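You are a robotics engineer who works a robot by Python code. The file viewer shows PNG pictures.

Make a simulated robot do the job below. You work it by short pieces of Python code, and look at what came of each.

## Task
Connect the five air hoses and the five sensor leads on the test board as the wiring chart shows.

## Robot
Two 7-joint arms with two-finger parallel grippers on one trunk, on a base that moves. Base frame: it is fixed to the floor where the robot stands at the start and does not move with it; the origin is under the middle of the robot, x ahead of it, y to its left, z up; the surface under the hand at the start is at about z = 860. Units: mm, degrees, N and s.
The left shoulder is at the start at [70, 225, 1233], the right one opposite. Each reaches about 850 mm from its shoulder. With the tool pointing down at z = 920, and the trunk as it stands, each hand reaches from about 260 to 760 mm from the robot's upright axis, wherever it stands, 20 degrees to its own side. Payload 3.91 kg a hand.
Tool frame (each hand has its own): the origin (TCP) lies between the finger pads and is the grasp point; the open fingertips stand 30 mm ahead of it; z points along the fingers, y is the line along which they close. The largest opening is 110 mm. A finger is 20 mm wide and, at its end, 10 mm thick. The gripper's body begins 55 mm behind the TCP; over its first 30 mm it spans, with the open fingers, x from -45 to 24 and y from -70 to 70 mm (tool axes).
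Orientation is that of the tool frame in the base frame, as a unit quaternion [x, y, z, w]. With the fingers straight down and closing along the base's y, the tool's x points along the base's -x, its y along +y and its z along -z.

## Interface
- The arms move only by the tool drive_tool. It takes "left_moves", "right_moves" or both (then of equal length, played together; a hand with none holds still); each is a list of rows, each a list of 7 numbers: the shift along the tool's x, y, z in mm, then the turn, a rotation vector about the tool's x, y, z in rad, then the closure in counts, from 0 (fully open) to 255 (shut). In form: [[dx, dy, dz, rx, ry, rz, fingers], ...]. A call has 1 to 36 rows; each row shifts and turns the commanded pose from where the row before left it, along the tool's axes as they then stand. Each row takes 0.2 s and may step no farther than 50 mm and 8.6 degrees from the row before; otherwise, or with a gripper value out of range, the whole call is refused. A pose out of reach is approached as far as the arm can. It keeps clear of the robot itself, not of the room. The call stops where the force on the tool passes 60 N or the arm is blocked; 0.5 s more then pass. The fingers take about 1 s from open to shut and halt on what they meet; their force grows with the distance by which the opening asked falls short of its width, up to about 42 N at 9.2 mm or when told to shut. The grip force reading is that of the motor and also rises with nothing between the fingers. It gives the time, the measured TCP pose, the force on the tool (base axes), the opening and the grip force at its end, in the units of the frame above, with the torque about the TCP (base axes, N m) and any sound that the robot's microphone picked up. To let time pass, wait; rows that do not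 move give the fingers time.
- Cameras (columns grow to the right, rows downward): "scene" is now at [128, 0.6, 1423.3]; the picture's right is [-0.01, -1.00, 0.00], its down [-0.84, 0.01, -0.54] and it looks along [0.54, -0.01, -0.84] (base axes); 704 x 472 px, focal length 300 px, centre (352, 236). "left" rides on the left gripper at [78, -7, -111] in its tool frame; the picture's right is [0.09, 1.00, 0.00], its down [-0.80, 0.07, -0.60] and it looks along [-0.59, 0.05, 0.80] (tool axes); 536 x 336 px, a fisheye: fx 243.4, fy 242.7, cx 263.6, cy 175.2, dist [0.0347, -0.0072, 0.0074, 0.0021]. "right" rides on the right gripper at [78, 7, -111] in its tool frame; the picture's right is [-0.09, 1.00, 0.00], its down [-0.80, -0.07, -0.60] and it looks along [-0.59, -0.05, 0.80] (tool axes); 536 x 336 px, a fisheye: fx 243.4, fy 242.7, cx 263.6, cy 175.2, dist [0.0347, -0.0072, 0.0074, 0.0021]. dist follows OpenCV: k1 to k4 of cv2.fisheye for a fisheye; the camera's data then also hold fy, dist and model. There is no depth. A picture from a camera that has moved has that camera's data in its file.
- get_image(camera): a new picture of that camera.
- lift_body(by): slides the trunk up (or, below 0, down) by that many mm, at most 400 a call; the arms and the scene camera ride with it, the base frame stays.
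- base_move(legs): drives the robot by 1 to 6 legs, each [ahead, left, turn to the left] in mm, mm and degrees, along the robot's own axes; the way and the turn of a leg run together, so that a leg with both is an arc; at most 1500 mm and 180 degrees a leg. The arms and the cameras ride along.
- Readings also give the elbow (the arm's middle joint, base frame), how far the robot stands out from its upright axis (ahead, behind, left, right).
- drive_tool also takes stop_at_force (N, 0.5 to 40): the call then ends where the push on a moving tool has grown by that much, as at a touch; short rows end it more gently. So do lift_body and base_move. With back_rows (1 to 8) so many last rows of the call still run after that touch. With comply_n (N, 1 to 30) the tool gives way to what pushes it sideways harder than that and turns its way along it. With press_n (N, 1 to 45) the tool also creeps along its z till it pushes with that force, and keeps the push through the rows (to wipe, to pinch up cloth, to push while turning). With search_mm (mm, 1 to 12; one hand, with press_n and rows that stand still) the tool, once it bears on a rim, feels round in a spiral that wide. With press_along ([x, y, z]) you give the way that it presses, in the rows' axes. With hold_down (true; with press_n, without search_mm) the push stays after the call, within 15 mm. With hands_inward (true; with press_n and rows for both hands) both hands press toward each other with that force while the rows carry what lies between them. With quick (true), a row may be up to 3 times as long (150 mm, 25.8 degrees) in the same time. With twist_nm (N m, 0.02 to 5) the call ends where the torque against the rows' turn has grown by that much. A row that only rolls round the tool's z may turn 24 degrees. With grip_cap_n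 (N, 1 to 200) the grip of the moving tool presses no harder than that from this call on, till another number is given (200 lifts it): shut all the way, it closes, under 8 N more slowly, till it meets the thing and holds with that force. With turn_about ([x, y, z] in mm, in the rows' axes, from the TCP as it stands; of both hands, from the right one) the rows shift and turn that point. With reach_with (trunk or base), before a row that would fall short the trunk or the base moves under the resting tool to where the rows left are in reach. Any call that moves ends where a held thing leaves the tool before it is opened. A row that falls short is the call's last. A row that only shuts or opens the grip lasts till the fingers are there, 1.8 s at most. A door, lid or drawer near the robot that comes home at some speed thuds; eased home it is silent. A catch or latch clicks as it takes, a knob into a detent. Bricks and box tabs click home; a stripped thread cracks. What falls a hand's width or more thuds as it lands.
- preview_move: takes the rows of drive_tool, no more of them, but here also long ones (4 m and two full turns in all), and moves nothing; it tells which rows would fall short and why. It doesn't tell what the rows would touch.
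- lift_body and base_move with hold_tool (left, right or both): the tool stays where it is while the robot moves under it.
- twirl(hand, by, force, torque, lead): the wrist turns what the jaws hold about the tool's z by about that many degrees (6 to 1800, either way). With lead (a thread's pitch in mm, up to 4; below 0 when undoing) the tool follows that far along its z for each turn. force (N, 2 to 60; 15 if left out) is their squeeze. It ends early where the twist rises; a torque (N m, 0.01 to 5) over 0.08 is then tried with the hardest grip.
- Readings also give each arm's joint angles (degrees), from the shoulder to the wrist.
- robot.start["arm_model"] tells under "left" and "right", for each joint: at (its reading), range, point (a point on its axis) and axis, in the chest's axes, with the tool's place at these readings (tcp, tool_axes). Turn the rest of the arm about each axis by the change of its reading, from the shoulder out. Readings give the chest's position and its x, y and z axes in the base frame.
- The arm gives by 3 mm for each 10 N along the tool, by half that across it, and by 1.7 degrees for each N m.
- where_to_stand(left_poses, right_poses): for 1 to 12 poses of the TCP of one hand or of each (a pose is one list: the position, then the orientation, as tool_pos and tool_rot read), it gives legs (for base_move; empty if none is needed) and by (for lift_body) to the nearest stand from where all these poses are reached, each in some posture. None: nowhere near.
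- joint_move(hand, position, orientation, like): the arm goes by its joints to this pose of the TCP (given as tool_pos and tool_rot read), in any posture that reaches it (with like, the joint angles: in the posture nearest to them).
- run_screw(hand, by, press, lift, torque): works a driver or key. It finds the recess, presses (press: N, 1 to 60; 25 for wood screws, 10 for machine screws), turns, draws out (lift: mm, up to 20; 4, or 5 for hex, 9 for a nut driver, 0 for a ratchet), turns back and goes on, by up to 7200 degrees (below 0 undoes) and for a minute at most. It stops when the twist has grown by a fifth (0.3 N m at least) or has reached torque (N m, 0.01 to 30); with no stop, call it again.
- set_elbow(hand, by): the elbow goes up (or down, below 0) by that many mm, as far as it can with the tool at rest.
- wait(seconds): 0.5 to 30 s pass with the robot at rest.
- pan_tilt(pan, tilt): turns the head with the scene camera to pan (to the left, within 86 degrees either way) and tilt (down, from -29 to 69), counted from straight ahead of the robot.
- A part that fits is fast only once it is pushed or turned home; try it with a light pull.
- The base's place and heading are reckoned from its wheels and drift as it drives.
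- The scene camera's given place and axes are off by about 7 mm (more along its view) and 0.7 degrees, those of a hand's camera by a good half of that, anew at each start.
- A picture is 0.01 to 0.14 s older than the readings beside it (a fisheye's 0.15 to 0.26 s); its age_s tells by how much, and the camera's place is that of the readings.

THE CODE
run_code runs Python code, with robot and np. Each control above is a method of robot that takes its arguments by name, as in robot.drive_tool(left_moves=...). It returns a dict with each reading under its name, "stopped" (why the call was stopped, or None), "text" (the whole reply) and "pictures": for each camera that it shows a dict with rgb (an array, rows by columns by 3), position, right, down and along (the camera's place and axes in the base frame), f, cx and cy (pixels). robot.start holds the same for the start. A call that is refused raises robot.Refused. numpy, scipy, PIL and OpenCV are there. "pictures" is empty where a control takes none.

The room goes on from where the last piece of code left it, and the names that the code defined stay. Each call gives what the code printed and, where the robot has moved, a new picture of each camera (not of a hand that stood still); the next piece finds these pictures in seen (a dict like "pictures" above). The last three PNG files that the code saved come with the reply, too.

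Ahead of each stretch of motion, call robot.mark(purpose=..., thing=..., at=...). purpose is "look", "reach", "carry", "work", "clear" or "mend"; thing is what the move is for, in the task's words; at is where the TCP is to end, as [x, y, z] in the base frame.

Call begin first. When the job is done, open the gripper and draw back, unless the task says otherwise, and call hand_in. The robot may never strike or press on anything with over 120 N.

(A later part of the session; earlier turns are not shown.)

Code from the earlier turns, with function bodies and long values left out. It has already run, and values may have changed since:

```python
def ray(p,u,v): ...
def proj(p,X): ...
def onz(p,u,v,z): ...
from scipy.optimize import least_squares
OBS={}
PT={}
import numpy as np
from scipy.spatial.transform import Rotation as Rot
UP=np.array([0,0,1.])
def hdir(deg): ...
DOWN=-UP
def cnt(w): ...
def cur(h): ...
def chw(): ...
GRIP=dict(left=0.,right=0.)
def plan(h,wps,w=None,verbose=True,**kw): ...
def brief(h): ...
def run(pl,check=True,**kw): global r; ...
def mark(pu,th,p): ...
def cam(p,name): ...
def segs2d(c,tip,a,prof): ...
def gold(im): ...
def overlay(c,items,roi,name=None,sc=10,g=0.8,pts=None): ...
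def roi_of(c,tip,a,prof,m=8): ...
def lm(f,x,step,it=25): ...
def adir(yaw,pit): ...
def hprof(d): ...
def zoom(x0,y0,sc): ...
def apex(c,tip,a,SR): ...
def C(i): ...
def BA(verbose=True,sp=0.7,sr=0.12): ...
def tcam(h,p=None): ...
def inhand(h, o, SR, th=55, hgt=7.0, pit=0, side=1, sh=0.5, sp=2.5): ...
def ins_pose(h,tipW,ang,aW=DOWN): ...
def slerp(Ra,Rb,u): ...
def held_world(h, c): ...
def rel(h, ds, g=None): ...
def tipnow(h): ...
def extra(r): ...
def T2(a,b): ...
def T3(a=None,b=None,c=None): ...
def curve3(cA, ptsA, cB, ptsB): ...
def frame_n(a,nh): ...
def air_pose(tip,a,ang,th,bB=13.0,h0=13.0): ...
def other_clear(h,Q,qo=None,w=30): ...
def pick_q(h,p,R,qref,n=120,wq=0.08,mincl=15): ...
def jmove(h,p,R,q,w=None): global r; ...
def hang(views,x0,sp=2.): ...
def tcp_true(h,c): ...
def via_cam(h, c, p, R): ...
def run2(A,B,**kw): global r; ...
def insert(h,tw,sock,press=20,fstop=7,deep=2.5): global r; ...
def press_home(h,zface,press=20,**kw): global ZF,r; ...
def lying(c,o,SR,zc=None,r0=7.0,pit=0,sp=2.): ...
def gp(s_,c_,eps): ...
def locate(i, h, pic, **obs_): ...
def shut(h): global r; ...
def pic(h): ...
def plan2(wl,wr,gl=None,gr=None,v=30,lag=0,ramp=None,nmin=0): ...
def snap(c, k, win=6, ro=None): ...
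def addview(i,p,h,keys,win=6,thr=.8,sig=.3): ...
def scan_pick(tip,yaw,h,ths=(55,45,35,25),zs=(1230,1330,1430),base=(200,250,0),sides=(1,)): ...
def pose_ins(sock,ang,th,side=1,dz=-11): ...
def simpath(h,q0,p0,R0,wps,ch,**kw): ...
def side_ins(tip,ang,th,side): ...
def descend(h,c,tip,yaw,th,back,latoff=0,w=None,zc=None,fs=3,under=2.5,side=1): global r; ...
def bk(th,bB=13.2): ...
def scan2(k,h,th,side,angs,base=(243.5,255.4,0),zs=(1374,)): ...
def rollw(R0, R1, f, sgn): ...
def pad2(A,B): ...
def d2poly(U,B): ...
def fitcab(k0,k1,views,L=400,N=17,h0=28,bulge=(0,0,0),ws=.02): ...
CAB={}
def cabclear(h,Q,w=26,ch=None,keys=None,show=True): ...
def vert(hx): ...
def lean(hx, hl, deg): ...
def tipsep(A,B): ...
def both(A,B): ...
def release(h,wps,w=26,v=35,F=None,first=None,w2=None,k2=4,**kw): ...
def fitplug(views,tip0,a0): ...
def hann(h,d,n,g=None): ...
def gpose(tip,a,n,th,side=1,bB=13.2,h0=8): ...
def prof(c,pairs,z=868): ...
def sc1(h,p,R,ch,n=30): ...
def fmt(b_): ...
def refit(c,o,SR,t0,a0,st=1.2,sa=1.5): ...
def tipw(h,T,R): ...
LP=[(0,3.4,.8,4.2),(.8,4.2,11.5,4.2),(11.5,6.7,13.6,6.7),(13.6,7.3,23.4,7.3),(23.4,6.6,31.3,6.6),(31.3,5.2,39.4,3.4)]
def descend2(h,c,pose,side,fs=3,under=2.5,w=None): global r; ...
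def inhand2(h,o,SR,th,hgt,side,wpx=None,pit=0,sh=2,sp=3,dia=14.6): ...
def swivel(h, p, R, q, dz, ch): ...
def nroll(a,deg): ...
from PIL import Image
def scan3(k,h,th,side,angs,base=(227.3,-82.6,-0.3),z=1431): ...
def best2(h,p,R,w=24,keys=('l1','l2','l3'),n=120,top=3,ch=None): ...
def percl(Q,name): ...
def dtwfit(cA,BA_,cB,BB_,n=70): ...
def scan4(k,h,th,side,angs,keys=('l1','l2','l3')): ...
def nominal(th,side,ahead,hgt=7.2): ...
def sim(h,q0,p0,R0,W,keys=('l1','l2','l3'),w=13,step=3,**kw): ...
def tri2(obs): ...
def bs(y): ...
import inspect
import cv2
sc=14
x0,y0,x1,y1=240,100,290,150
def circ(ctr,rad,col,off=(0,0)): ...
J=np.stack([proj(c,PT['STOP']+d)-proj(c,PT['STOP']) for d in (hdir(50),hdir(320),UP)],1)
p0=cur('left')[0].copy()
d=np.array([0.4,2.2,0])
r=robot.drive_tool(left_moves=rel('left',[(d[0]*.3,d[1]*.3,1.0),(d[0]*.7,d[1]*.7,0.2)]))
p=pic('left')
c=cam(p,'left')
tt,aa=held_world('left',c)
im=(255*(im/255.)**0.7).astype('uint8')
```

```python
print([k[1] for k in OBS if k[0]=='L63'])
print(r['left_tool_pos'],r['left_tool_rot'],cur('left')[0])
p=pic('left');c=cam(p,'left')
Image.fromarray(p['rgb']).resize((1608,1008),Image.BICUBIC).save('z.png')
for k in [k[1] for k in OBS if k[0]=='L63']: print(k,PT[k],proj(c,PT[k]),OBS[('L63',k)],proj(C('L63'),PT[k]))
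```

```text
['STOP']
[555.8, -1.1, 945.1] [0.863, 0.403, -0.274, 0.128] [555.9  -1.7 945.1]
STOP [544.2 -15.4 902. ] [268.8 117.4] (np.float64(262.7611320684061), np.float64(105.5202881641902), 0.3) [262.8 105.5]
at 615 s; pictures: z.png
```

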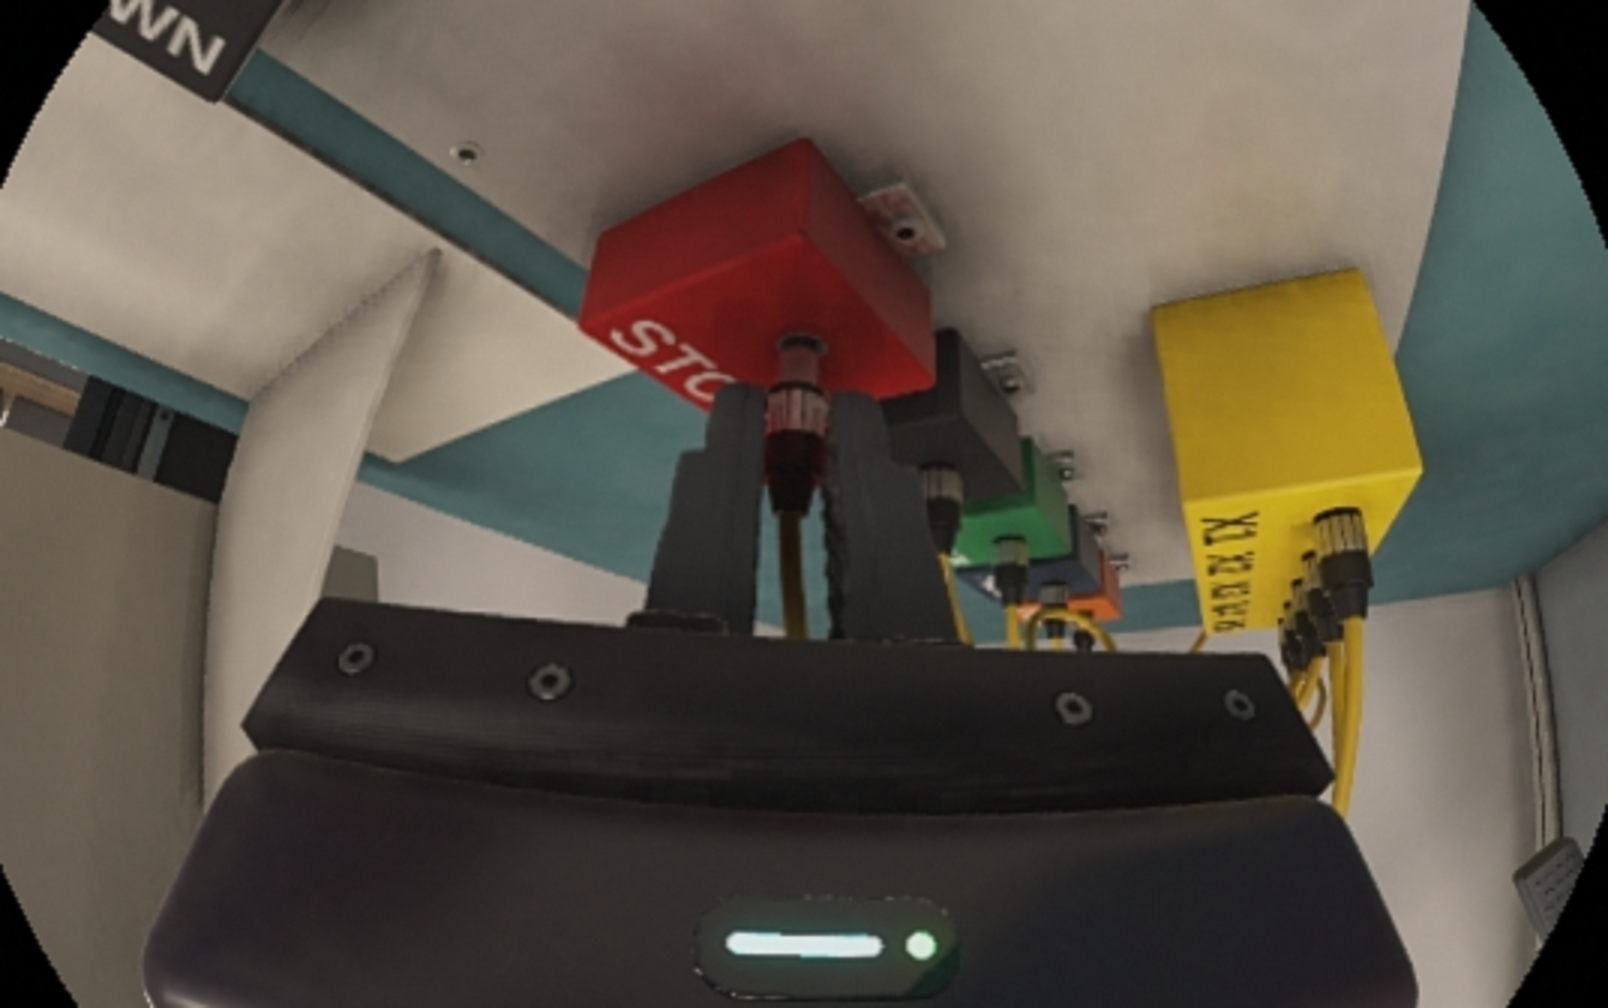

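```python
print(list(seen.keys()))
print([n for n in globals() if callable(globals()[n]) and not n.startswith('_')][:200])
c0=C('L63');print(c0.keys())
print({k:np.round(v,1).tolist() for k,v in PT.items()})
```

```text
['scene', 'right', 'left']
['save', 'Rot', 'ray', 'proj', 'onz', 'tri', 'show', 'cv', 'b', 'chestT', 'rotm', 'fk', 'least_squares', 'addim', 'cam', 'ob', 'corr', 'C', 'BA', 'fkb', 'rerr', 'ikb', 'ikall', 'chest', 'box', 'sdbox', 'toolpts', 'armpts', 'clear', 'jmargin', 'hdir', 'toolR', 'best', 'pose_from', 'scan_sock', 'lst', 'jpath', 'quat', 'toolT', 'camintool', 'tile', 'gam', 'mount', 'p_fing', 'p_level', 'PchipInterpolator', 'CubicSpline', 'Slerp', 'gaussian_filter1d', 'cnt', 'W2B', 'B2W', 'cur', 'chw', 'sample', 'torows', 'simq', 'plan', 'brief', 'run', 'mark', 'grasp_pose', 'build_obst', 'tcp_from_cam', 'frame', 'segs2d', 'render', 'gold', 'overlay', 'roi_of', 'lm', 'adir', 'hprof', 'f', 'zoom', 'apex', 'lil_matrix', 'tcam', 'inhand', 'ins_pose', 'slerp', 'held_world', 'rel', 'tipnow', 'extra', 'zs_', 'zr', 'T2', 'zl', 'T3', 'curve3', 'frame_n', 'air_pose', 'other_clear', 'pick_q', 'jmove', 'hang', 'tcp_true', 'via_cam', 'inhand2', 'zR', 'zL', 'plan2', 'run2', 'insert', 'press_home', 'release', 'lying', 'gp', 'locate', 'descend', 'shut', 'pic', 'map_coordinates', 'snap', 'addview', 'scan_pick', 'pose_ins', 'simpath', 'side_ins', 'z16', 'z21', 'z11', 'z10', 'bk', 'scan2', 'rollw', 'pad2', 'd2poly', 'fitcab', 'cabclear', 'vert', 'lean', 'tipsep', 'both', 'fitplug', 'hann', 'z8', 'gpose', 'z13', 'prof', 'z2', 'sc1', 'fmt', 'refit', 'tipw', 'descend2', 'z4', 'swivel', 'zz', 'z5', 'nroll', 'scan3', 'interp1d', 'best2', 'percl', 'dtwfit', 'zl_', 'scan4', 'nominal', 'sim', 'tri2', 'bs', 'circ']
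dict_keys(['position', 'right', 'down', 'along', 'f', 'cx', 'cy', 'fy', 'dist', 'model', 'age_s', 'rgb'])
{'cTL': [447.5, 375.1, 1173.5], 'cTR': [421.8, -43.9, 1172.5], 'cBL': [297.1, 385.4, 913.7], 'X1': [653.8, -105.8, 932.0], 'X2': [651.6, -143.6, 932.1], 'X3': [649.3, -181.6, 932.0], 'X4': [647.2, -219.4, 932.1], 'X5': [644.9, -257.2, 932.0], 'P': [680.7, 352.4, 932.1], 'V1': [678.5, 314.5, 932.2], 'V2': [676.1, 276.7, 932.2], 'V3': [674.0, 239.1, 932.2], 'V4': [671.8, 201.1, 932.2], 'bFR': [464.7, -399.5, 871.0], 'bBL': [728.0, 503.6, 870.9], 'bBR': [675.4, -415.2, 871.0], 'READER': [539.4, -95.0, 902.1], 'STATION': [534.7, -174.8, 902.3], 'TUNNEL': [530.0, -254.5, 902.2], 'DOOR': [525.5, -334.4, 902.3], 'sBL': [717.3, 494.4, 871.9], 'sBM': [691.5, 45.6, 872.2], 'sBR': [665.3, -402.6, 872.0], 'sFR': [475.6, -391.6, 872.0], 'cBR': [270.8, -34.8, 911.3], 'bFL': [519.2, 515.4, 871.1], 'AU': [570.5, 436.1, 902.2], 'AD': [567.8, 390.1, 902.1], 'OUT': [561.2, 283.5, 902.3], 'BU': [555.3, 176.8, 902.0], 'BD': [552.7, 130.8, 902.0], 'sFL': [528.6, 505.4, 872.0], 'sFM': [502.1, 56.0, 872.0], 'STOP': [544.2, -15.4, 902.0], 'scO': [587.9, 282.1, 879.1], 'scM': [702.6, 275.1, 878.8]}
at 615 s; pictures: none, as the robot has not moved
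```

```python
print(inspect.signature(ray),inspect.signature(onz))
g0=cv2.cvtColor(c0['rgb'],cv2.COLOR_RGB2GRAY)
gn=cv2.cvtColor(p['rgb'],cv2.COLOR_RGB2GRAY)
gs=cv2.cvtColor(seen['left']['rgb'],cv2.COLOR_RGB2GRAY)
print(seen['left']['position'],p['position'],np.abs(gs.astype(float)-gn).mean())
# features in the present picture (3x coords) with the height of the plane they lie on
FE=[((466,153),872),((905,232),879),((640,338),902),((690,365),902),((583,325),902),((805,230),902),((932,387),902),((805,141),872),((1228,525),932),((1340,515),933),((1420,468),932),((1358,270),872),((1152,310),872),((1187,500),932),((215,100),902),((170,30),902),((1010,382),879),((437,252),862),((1012,545),903)]
U=np.array([((u+.5)/3-.5,(v+.5)/3-.5) for (u,v),z in FE],np.float32);Z=[z for _,z in FE]
def trk(a,b,U,init=None,win=15):
    s=3;A=cv2.resize(a,None,fx=s,fy=s,interpolation=cv2.INTER_CUBIC);B=cv2.resize(b,None,fx=s,fy=s,interpolation=cv2.INTER_CUBIC)
    P0=((U+.5)*s-.5).astype(np.float32);P1=(((U if init is None else init)+.5)*s-.5).astype(np.float32)
    Q,st,er=cv2.calcOpticalFlowPyrLK(A,B,P0.reshape(-1,1,2),P1.reshape(-1,1,2).copy(),winSize=(win*s,win*s),maxLevel=1,flags=cv2.OPTFLOW_USE_INITIAL_FLOW,criteria=(3,50,.001))
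    return (Q.reshape(-1,2)+.5)/s-.5,er.ravel()
c=cam(p,'left')
X=np.array([onz(c,*u,z) if len(inspect.signature(onz).parameters)==4 else onz(c,u,z) for u,z in zip(U,Z)])
ini=np.array([proj(c0,x) for x in X],np.float32)
U0,e0=trk(gn,g0,U,ini,11)
Us,es=trk(gn,gs,U,None,11)
print(np.c_[U,U0-ini,e0,Us-U,es])
```

```text
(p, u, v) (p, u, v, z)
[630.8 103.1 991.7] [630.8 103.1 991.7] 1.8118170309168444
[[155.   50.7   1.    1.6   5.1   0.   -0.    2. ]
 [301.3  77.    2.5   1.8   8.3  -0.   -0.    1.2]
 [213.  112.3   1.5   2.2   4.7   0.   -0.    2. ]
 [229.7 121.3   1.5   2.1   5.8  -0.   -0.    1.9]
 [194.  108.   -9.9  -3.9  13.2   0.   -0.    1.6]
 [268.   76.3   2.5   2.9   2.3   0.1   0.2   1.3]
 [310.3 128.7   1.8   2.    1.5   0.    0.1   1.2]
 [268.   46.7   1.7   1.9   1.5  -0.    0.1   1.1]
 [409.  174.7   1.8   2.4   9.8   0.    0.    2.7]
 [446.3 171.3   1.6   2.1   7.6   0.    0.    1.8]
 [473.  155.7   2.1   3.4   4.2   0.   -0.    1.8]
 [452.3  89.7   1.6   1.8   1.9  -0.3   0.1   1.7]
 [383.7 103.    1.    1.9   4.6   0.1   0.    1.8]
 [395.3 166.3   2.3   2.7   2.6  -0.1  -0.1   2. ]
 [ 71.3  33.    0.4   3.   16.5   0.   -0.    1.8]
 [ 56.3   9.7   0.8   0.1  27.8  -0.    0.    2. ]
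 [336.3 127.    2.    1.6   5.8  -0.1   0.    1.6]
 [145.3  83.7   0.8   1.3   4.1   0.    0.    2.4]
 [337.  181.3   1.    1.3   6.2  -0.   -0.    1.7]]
at 615 s; pictures: none, as the robot has not moved
```

```python
ok=[i for i in range(len(U)) if i not in (4,14,15)]
X0=np.array([onz(c0,*U0[i],Z[i]) for i in range(len(U))])
def mv(c,x):
    R=Rot.from_rotvec(x[3:]).as_matrix();d=dict(c);d['position']=c['position']+x[:3]
    for k in('right','down','along'): d[k]=R@c[k]
    return d
def res(x): 
    d=mv(c,x);return np.concatenate([(proj(d,X0[i])-U[i])/.25 for i in ok]+[x[:3]/3,x[3:]/.02])
s=least_squares(res,np.zeros(6),loss='soft_l1');d=mv(c,s.x)
print(np.round(s.x[:3],2),np.degrees(s.x[3:]),np.round(res(s.x)[:-6].reshape(-1,2)*.25,2).T.tolist())
tn,an=held_world('left',d);print(np.round(tn-PT['STOP'],2).tolist(),an,proj(d,PT['STOP']),(x0+385/14-.5,y0+210/14-.5))
cov=np.linalg.inv(s.jac.T@s.jac);S=np.random.multivariate_normal(s.x,cov,200)
print(np.std([held_world('left',mv(c,x))[0] for x in S],0).round(2).tolist())
print(np.round(held_world('left',c0)[0]-PT['STOP'],2).tolist())
```

```text
[ 1.1 -1.1  1.9] [ 0.1 -0.  -0. ] [[0.05, 0.5, -0.06, -0.07, 0.04, -0.09, -0.32, 0.08, -0.05, 0.1, -0.24, -0.81, 0.23, 0.43, 0.08, -0.09], [-0.01, -0.19, -0.03, -0.04, 0.37, -0.14, 0.02, 0.05, -0.3, 0.55, -0.2, 0.1, 0.07, -0.02, -0.06, 0.09]]
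[-0.8, 0.37, 1.6] [-0. -0. -1.] [266.9 115.1] (267.0, 114.5)
[0.1, 0.12, 0.11]
[2.54, -0.62, 10.21]
at 615 s; pictures: none, as the robot has not moved
```

```python
z0=cur('left')[0][2]
mark('work','sensor lead plug into STOP',cur('left')[0]+np.array([1,0,-12]))
r=robot.drive_tool(left_moves=rel('left',[(0.9,0.1,-.6)]+[(0,0,-1.5)]*7),stop_at_force=7)
dep=z0-cur('left')[0][2]-1.6+0.7
print('depth',dep,r['left_ft_force'],r.get('heard'),r['stopped'],cur('left')[0])
if dep>=3: press_home('left',945.0,20)
print(r['text'][-400:])
```

```text
depth 2.999999999999977 [-0.4, 1.1, -1.0] None stopped in row 8 (left hand): the force on the tool changed by as much as was asked; the commanded pose now lies on the row's line, as far along as the tool got [557.1  -0.5 941.2]
, 15.0]
robot x, y, heading: [232.3, 54.8, -0.1]
stands out: [646.0, 265.0, 347.0, 390.0]
chest position: [242.7, 55.7, 1430.4]
chest axes: [[1.0, -0.002, -0.0049], [0.002, 1.0, 0.0004], [0.0049, -0.0004, 1.0]]
head pan, tilt: [-0.8, 57.2]
stopped in row 8 (left hand): the force on the tool changed by as much as was asked; the commanded pose now lies on the row's line, as far along as the tool got
at 617 s; pictures: scene, left
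```

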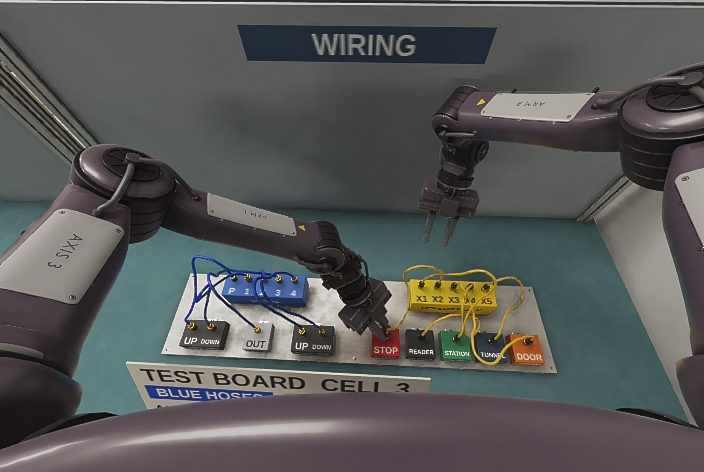

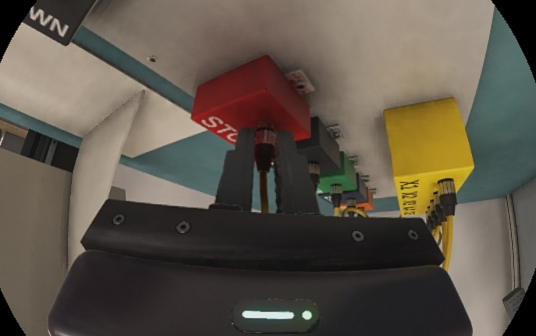

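```python
p=pic('left')
im=np.asarray(Image.fromarray(p['rgb']).crop((x0,y0,x1,y1)).resize(((x1-x0)*sc,(y1-y0)*sc),Image.BICUBIC)).copy()
Image.fromarray((255*(im/255.)**0.7).astype('uint8')).save('z.png')
def regist(p):
    g=cv2.cvtColor(p['rgb'],cv2.COLOR_RGB2GRAY);c=cam(p,'left')
    ini=np.array([proj(c,x) for x in X0],np.float32);Un,e=trk(g0,g,U0.astype(np.float32),ini,11)
    f=lambda x:np.concatenate([(proj(mv(c,x),X0[i])-Un[i])/.25 for i in ok]+[x[:3]/3,x[3:]/.02])
    s=least_squares(f,np.zeros(6),loss='cauchy');return mv(c,s.x)
print(np.round(held_world('left',regist(p))[0]-PT['STOP'],2).tolist())
```

```text
[0.69, 1.3, -5.04]
at 617 s; pictures: z.png
```

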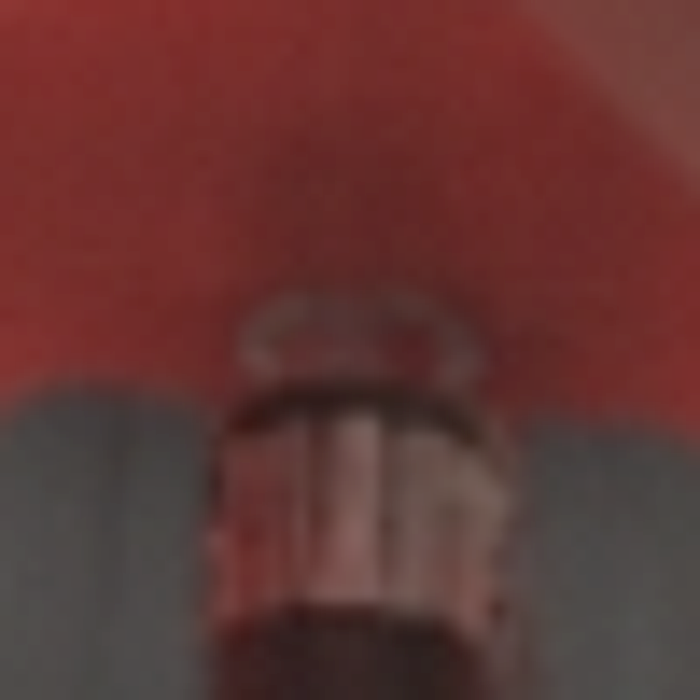

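```python
press_home('left',946.0,20)
print(r['text'][-300:])
p=pic('left')
im=np.asarray(Image.fromarray(p['rgb']).crop((x0,y0,x1,y1)).resize(((x1-x0)*sc,(y1-y0)*sc),Image.BICUBIC)).copy()
Image.fromarray((255*(im/255.)**0.7).astype('uint8')).save('z.png')
print(np.round(held_world('left',regist(p))[0]-PT['STOP'],2).tolist())
```

```text
pressed depth 12.0 [-0.6, 2.8, 16.8] HEARD snap None
.0, -170.0]
trunk travel left (down, up): [-925.0, 15.0]
robot x, y, heading: [232.3, 54.9, -0.1]
stands out: [645.0, 265.0, 346.0, 388.0]
chest position: [240.4, 55.9, 1429.5]
chest axes: [[1.0, -0.002, -0.0034], [0.002, 1.0, -0.0003], [0.0034, 0.0003, 1.0]]
head pan, tilt: [-0.8, 57.2]
heard: snap
[0.5, 1.07, -11.1]
at 618 s; pictures: scene, left, z.png
```

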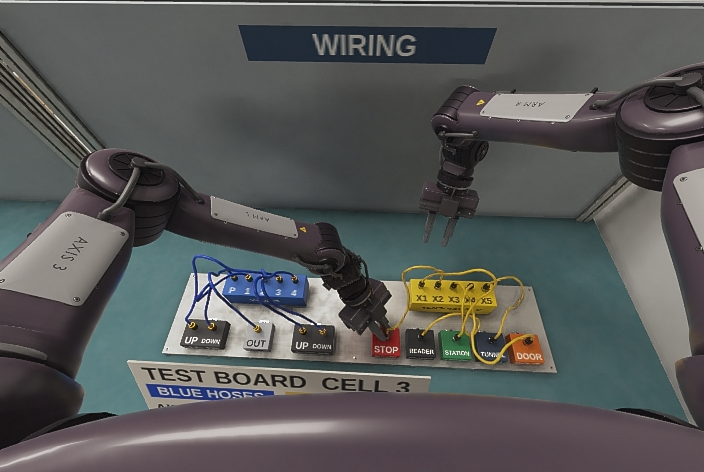

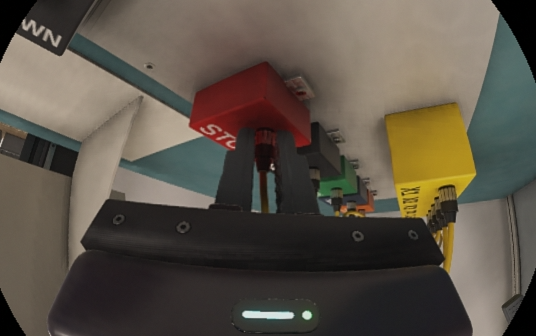

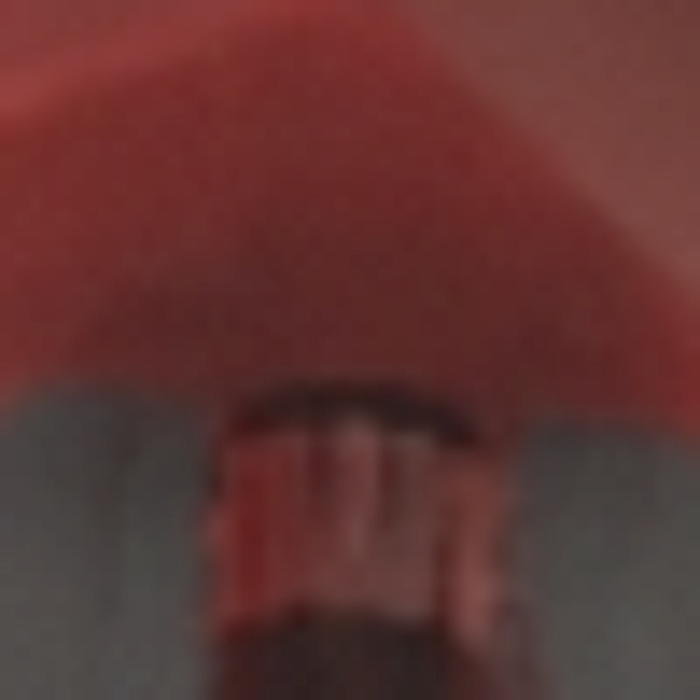

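```python
ps=pic('scene');pr=pic('right')
a=Image.fromarray(ps['rgb']).crop((310,230,550,380)).resize((1200,750),Image.BICUBIC);a=Image.fromarray((255*(np.asarray(a)/255.)**0.7).astype('uint8'));a.save('a.png')
Image.fromarray(pr['rgb']).resize((1340,840),Image.BICUBIC).save('b.png')
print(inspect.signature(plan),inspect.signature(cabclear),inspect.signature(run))
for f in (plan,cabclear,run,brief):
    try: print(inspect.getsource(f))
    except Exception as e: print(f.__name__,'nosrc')
```

```text
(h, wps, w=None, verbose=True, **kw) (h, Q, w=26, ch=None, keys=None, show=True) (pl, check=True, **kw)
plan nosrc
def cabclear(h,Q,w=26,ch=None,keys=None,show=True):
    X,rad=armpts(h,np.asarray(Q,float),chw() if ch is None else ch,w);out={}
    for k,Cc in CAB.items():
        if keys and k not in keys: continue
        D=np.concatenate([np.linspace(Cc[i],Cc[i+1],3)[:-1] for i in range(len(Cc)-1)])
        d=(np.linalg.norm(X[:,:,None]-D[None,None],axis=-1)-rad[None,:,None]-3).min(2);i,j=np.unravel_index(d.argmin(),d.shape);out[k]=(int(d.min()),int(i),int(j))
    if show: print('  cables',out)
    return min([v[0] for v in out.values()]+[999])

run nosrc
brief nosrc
at 618 s; pictures: a.png, b.png
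```

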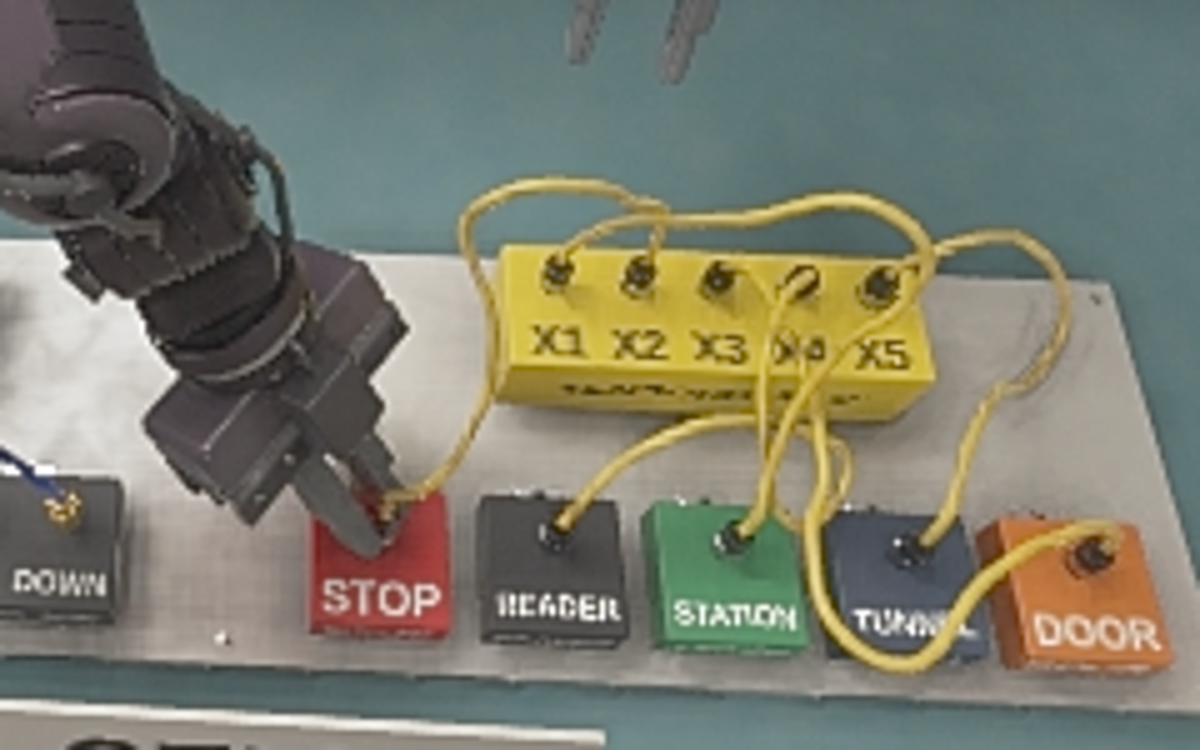

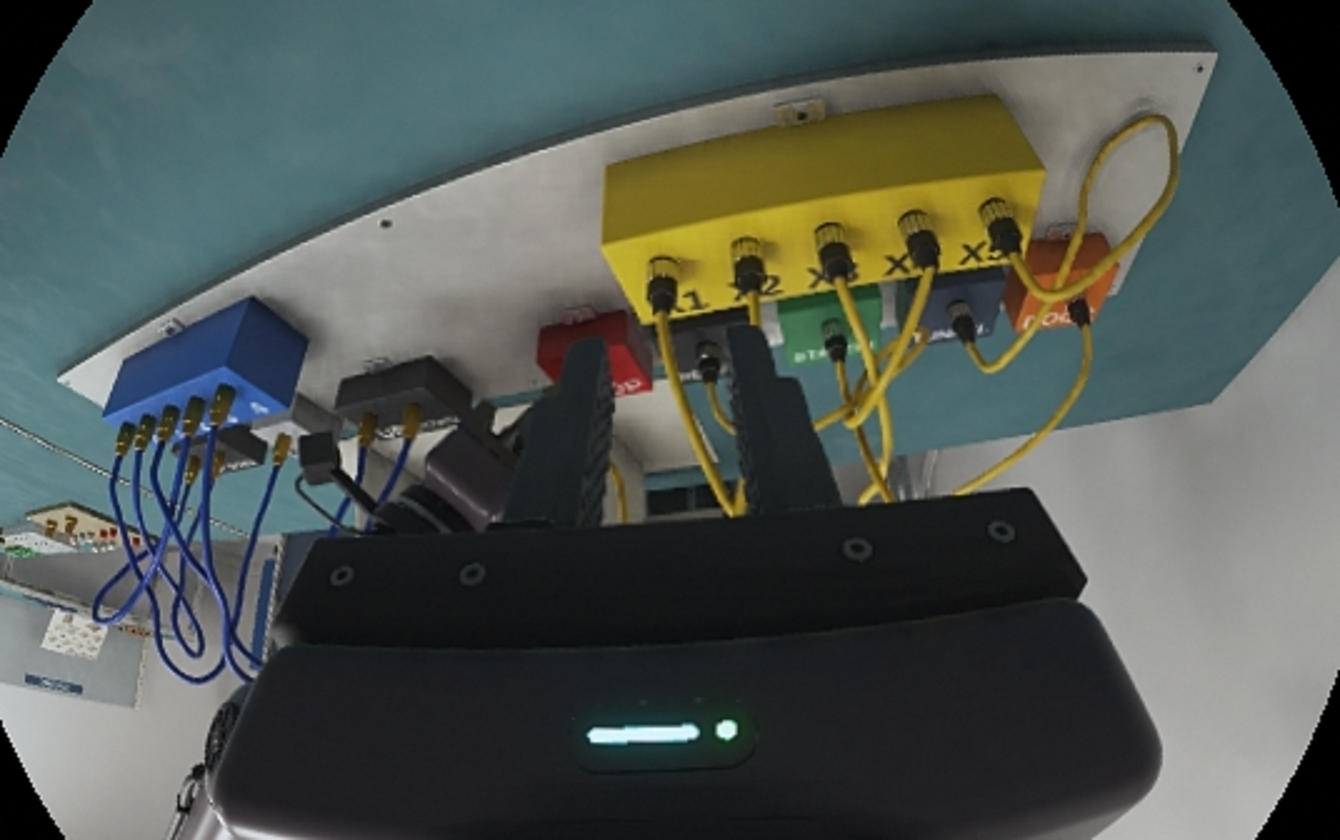

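```python
pL,RL=cur('left');pR,RR=cur('right')
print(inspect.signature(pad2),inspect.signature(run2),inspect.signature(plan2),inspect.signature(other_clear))
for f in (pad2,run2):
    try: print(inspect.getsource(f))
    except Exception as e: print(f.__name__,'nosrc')
for wp in ([(600,35,1040),(610,40,1170)],[(605,30,1040),(630,25,1170)],[(595,25,1030),(600,20,1170)]):
    pl=release('left',[(np.array(w,float),RL) for w in wp],w=26,v=35,first=-42*RL[:,2])
    print(pl.keys(),len(pl['rows']))
    cabclear('left',pl['Q'],60,keys=[k for k in CAB if k!='l5'])
plR=plan('right',[(np.array([735,-150,1175.]),RR)],w=30,v=25)
cabclear('right',plR['Q'],110,keys=[k for k in CAB if k!='l5'])
```

```text
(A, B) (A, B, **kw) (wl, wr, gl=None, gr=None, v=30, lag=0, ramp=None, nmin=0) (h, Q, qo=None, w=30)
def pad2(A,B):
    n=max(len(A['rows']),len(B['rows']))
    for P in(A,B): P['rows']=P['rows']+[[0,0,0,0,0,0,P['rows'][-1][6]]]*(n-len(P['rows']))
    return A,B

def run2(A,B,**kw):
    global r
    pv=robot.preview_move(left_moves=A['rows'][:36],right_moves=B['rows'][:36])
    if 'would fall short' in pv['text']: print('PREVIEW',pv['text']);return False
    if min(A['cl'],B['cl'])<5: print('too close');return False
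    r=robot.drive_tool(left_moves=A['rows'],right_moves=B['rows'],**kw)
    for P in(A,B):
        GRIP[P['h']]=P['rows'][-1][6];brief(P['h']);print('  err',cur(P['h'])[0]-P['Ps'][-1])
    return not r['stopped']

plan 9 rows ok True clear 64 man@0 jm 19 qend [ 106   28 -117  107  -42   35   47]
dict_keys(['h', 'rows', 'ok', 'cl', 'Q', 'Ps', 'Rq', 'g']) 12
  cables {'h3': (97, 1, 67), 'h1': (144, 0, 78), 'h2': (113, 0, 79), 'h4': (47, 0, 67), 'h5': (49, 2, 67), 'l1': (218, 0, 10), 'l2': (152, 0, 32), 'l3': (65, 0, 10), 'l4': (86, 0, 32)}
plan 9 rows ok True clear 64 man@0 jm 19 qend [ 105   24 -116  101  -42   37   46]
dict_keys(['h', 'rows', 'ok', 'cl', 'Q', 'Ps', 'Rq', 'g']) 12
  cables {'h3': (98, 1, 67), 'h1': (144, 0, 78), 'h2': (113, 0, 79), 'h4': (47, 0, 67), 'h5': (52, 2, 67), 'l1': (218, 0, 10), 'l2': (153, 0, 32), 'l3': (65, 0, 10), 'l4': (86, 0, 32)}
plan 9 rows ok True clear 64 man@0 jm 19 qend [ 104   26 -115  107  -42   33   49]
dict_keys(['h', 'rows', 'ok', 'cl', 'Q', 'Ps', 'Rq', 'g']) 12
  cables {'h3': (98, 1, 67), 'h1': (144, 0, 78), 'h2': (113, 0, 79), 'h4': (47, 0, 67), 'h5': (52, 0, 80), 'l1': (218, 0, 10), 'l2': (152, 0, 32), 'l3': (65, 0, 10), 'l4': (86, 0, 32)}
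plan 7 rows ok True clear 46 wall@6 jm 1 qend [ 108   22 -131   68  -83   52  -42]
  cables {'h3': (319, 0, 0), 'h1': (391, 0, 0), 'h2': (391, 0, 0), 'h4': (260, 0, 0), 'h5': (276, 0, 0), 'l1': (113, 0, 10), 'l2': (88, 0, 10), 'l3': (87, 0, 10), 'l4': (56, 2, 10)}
at 618 s; pictures: none, as the robot has not moved
```

```python
for P in ([720,-170,1160],[700,-150,1160],[735,-110,1160],[700,-120,1160]):
  for rz in (0,15,-15):
    R2=Rot.from_rotvec(np.radians(rz)*UP).as_matrix()@RR
    print(P,rz,end=' ');plR=plan('right',[(np.array(P,float),R2)],w=30,v=25)
print(RR)
```

```text
[720, -170, 1160] 0 plan 6 rows ok True clear 51 wall@0 jm 1 qend [ 107   27 -128   72  -83   47  -41]
[720, -170, 1160] 15 plan 6 rows ok True clear 50 wall@0 jm 1 qend [ 109   21 -135   71  -83   49  -55]
[720, -170, 1160] -15 plan 6 rows ok True clear 52 wall@0 jm 2 qend [ 104   35 -121   76  -82   43  -26]
[700, -150, 1160] 0 plan 6 rows ok True clear 53 wall@0 jm 2 qend [ 106   30 -124   80  -82   43  -35]
[700, -150, 1160] 15 plan 6 rows ok True clear 52 wall@0 jm 1 qend [ 109   24 -129   78  -83   45  -48]
[700, -150, 1160] -15 plan 6 rows ok True clear 54 wall@0 jm 4 qend [ 104   38 -118   83  -80   40  -19]
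[735, -110, 1160] 0 plan 6 rows ok True clear 48 wall@5 jm 1 qend [ 104   19 -125   67  -83   49  -37]
[735, -110, 1160] 15 plan 6 rows ok True clear 45 wall@5 jm 1 qend [ 107   11 -134   64  -83   53  -52]
[735, -110, 1160] -15 plan 6 rows ok True clear 50 wall@0 jm 3 qend [ 102   27 -118   72  -81   44  -20]
[700, -120, 1160] 0 plan 6 rows ok True clear 53 wall@0 jm 2 qend [ 105   28 -121   80  -82   43  -31]
[700, -120, 1160] 15 plan 6 rows ok True clear 52 wall@0 jm 1 qend [ 108   21 -127   77  -83   45  -45]
[700, -120, 1160] -15 plan 6 rows ok True clear 54 wall@0 jm 5 qend [ 102   35 -115   84  -79   39  -15]
[[ 0.9 -0.3 -0.4]
 [-0.2 -1.   0.1]
 [-0.5 -0.  -0.9]]
at 618 s; pictures: none, as the robot has not moved
```

```python
def toward_down(R,f):
    ax=np.cross(R[:,2],DOWN);a=np.arcsin(np.linalg.norm(ax));return Rot.from_rotvec(ax/np.linalg.norm(ax)*a*f).as_matrix()@R
for P in ([720,-170,1160],[700,-160,1170]):
  for f_ in (0.4,0.7):
    print(P,f_,end=' ');plR=plan('right',[(np.array(P,float),toward_down(RR,f_))],w=30,v=25)
    cabclear('right',plR['Q'],110,keys=['l1','l2','l3','l4'])
plL=release('left',[(np.array(w,float),RL) for w in [(603,32,1040),(615,45,1170)]],w=26,v=30,first=-42*RL[:,2],w2=110,k2=6)
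print(np.array(plL['rows']).round(1));print(np.array(plL['Ps']).round())
cabclear('left',plL['Q'],110,keys=[k for k in CAB if k!='l5'])
print(other_clear('left',plL['Q'],w=110), other_clear('left',plL['Q'],plR['Q'][-1],w=110))
```

```text
[720, -170, 1160] 0.4 plan 6 rows ok True clear 52 wall@0 jm 6 qend [ 109   36 -123   86  -78   32  -30]
  cables {'l1': (111, 0, 10), 'l2': (87, 0, 10), 'l3': (86, 0, 10), 'l4': (53, 2, 10)}
[720, -170, 1160] 0.7 plan 6 rows ok True clear 53 wall@0 jm 10 qend [ 110   40 -121   94  -74   22  -24]
  cables {'l1': (111, 0, 10), 'l2': (87, 0, 10), 'l3': (86, 0, 10), 'l4': (55, 2, 10)}
[700, -160, 1170] 0.4 plan 7 rows ok True clear 53 wall@0 jm 5 qend [ 110   38 -121   92  -79   31  -26]
  cables {'l1': (111, 0, 10), 'l2': (86, 0, 10), 'l3': (85, 0, 10), 'l4': (40, 3, 10)}
[700, -160, 1170] 0.7 plan 7 rows ok True clear 54 wall@0 jm 8 qend [ 112   42 -119  100  -76   21  -20]
  cables {'l1': (111, 0, 10), 'l2': (86, 0, 10), 'l3': (85, 0, 10), 'l4': (42, 3, 10)}
plan 10 rows ok True clear 63 man@0 jm 19 qend [ 106   29 -117  106  -42   36   46]
[[ -1.9  -0.2  -3.    0.    0.    0.  255. ]
 [ -1.9  -0.2  -3.    0.    0.    0.  255. ]
 [  0.    0.    0.    0.    0.    0.  195. ]
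 [ -0.    0.  -13.5  -0.   -0.   -0.  195. ]
 [ -1.1   0.9 -26.7   0.    0.    0.  195. ]
 [ -5.2   4.2 -28.7   0.    0.    0.  195. ]
 [ -6.7   5.2 -28.4   0.    0.    0.  195. ]
 [ -9.2   3.6 -27.6   0.    0.    0.  195. ]
 [-13.4   0.7 -26.3   0.    0.    0.  195. ]
 [-14.    0.3 -26.1   0.    0.    0.    0. ]
 [-14.    0.3 -26.1   0.    0.    0.    0. ]
 [-10.8   0.2 -20.1   0.    0.    0.    0. ]
 [ -5.4   0.1 -10.    0.    0.    0.    0. ]]
[[ 562.    5.  945.]
 [ 572.   16.  967.]
 [ 583.   23.  993.]
 [ 595.   28. 1020.]
 [ 603.   33. 1048.]
 [ 606.   36. 1077.]
 [ 609.   39. 1107.]
 [ 612.   42. 1136.]
 [ 614.   44. 1159.]
 [ 615.   45. 1170.]]
  cables {'h3': (98, 1, 67), 'h1': (143, 0, 78), 'h2': (113, 0, 79), 'h4': (47, 0, 67), 'h5': (50, 2, 67), 'l1': (206, 0, 10), 'l2': (135, 0, 10), 'l3': (64, 0, 10), 'l4': (73, 0, 10)}
[118.6 118.  110.  100.5  96.3  93.3  91.4  96.3 100.2 100.7] [162.1 155.8 148.4 140.2 124.5 110.8 100.8  92.1  90.   90.6]
at 618 s; pictures: none, as the robot has not moved
```

```python
plR=plan('right',[(np.array([722,-175,1160.]),toward_down(RR,0.7))],w=30,v=22)
g30=cnt(30)
for k,row in enumerate(plR['rows']): row[6]=g30 if k<2 else 0
plR['rows']=[[0,0,0,0,0,0,g30]]*(len(plL['rows'])-len(plR['rows']))+plR['rows']
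print(GRIP,g30,len(plL['rows']),len(plR['rows']))
mark('clear','sensor lead plug in STOP',plL['Ps'][-1])
print(run2(plL,plR))
print(r.get('heard'),r['stopped'],r['left_width'],r['right_width'],r['left_ft_force'],r['right_ft_force'])
```

```text
plan 7 rows ok True clear 52 wall@0 jm 10 qend [ 111   40 -122   94  -74   22  -25]
{'left': 255.0, 'right': 185.0} 185.0 13 13
left t 621.7 stop None pos [ 612.8   41.5 1170.2] F [-0.3, 0.1, -0.1] w 109.8 gf 0.0 q [ 106   29 -116  108  -43   34   47] elb [571.3, 407.9, 1496.4] chest z 1430.2 {}
  err [-2.2 -3.5  0.2]
right t 621.7 stop None pos [ 722.3 -176.1 1159.6] F [0.5, -0.3, -0.4] w 109.5 gf 0.1 q [ 110   41 -121   94  -75   22  -25] elb [530.5, -355.3, 1508.7] chest z 1430.2 {}
  err [ 0.3 -1.1 -0.4]
True
None None 109.8 109.5 [-0.3, 0.1, -0.1] [0.5, -0.3, -0.4]
at 622 s; pictures: scene, right, left
```

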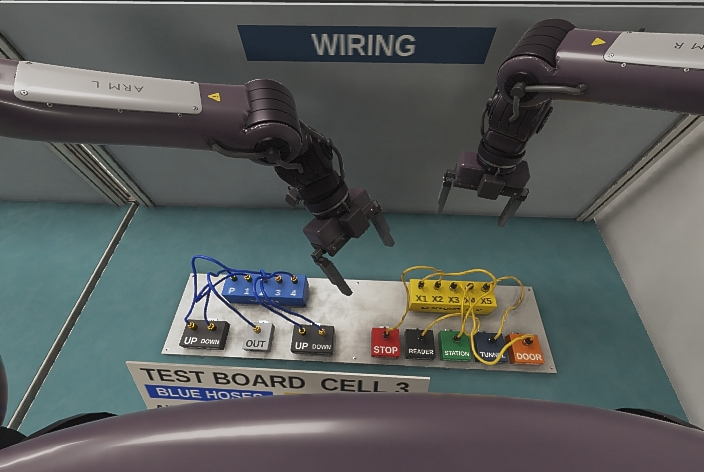

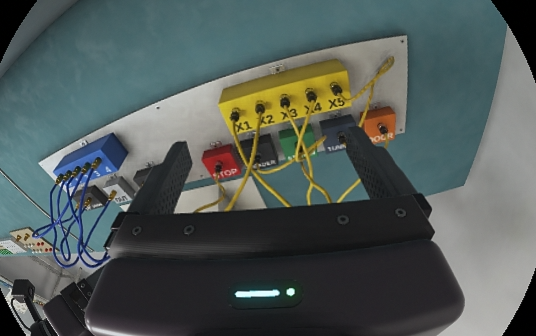

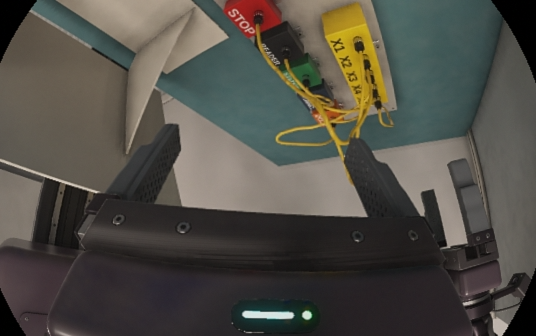

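```python
def avg(name,n=6): return np.mean([pic(name)['rgb'].astype(float) for _ in range(n)],0)
S=avg('scene');Rr=avg('right')
def big(A,b,s,g=.7): 
    return Image.fromarray((255*(np.clip(A,0,255)/255.)**g).astype('uint8')).crop(b).resize(((b[2]-b[0])*s,(b[3]-b[1])*s),Image.BICUBIC)
big(S,(165,245,345,365),7).save('a.png');big(S,(365,255,550,375),7).save('b.png')
A=big(Rr,(35,125,165,275),6);B=big(Rr,(195,50,410,215),5)
W=Image.new('RGB',(A.width+B.width,max(A.height,B.height)));W.paste(A,(0,0));W.paste(B,(A.width,0));W.save('c.png')
```

```text
at 622 s; pictures: a.png, b.png, c.png
```

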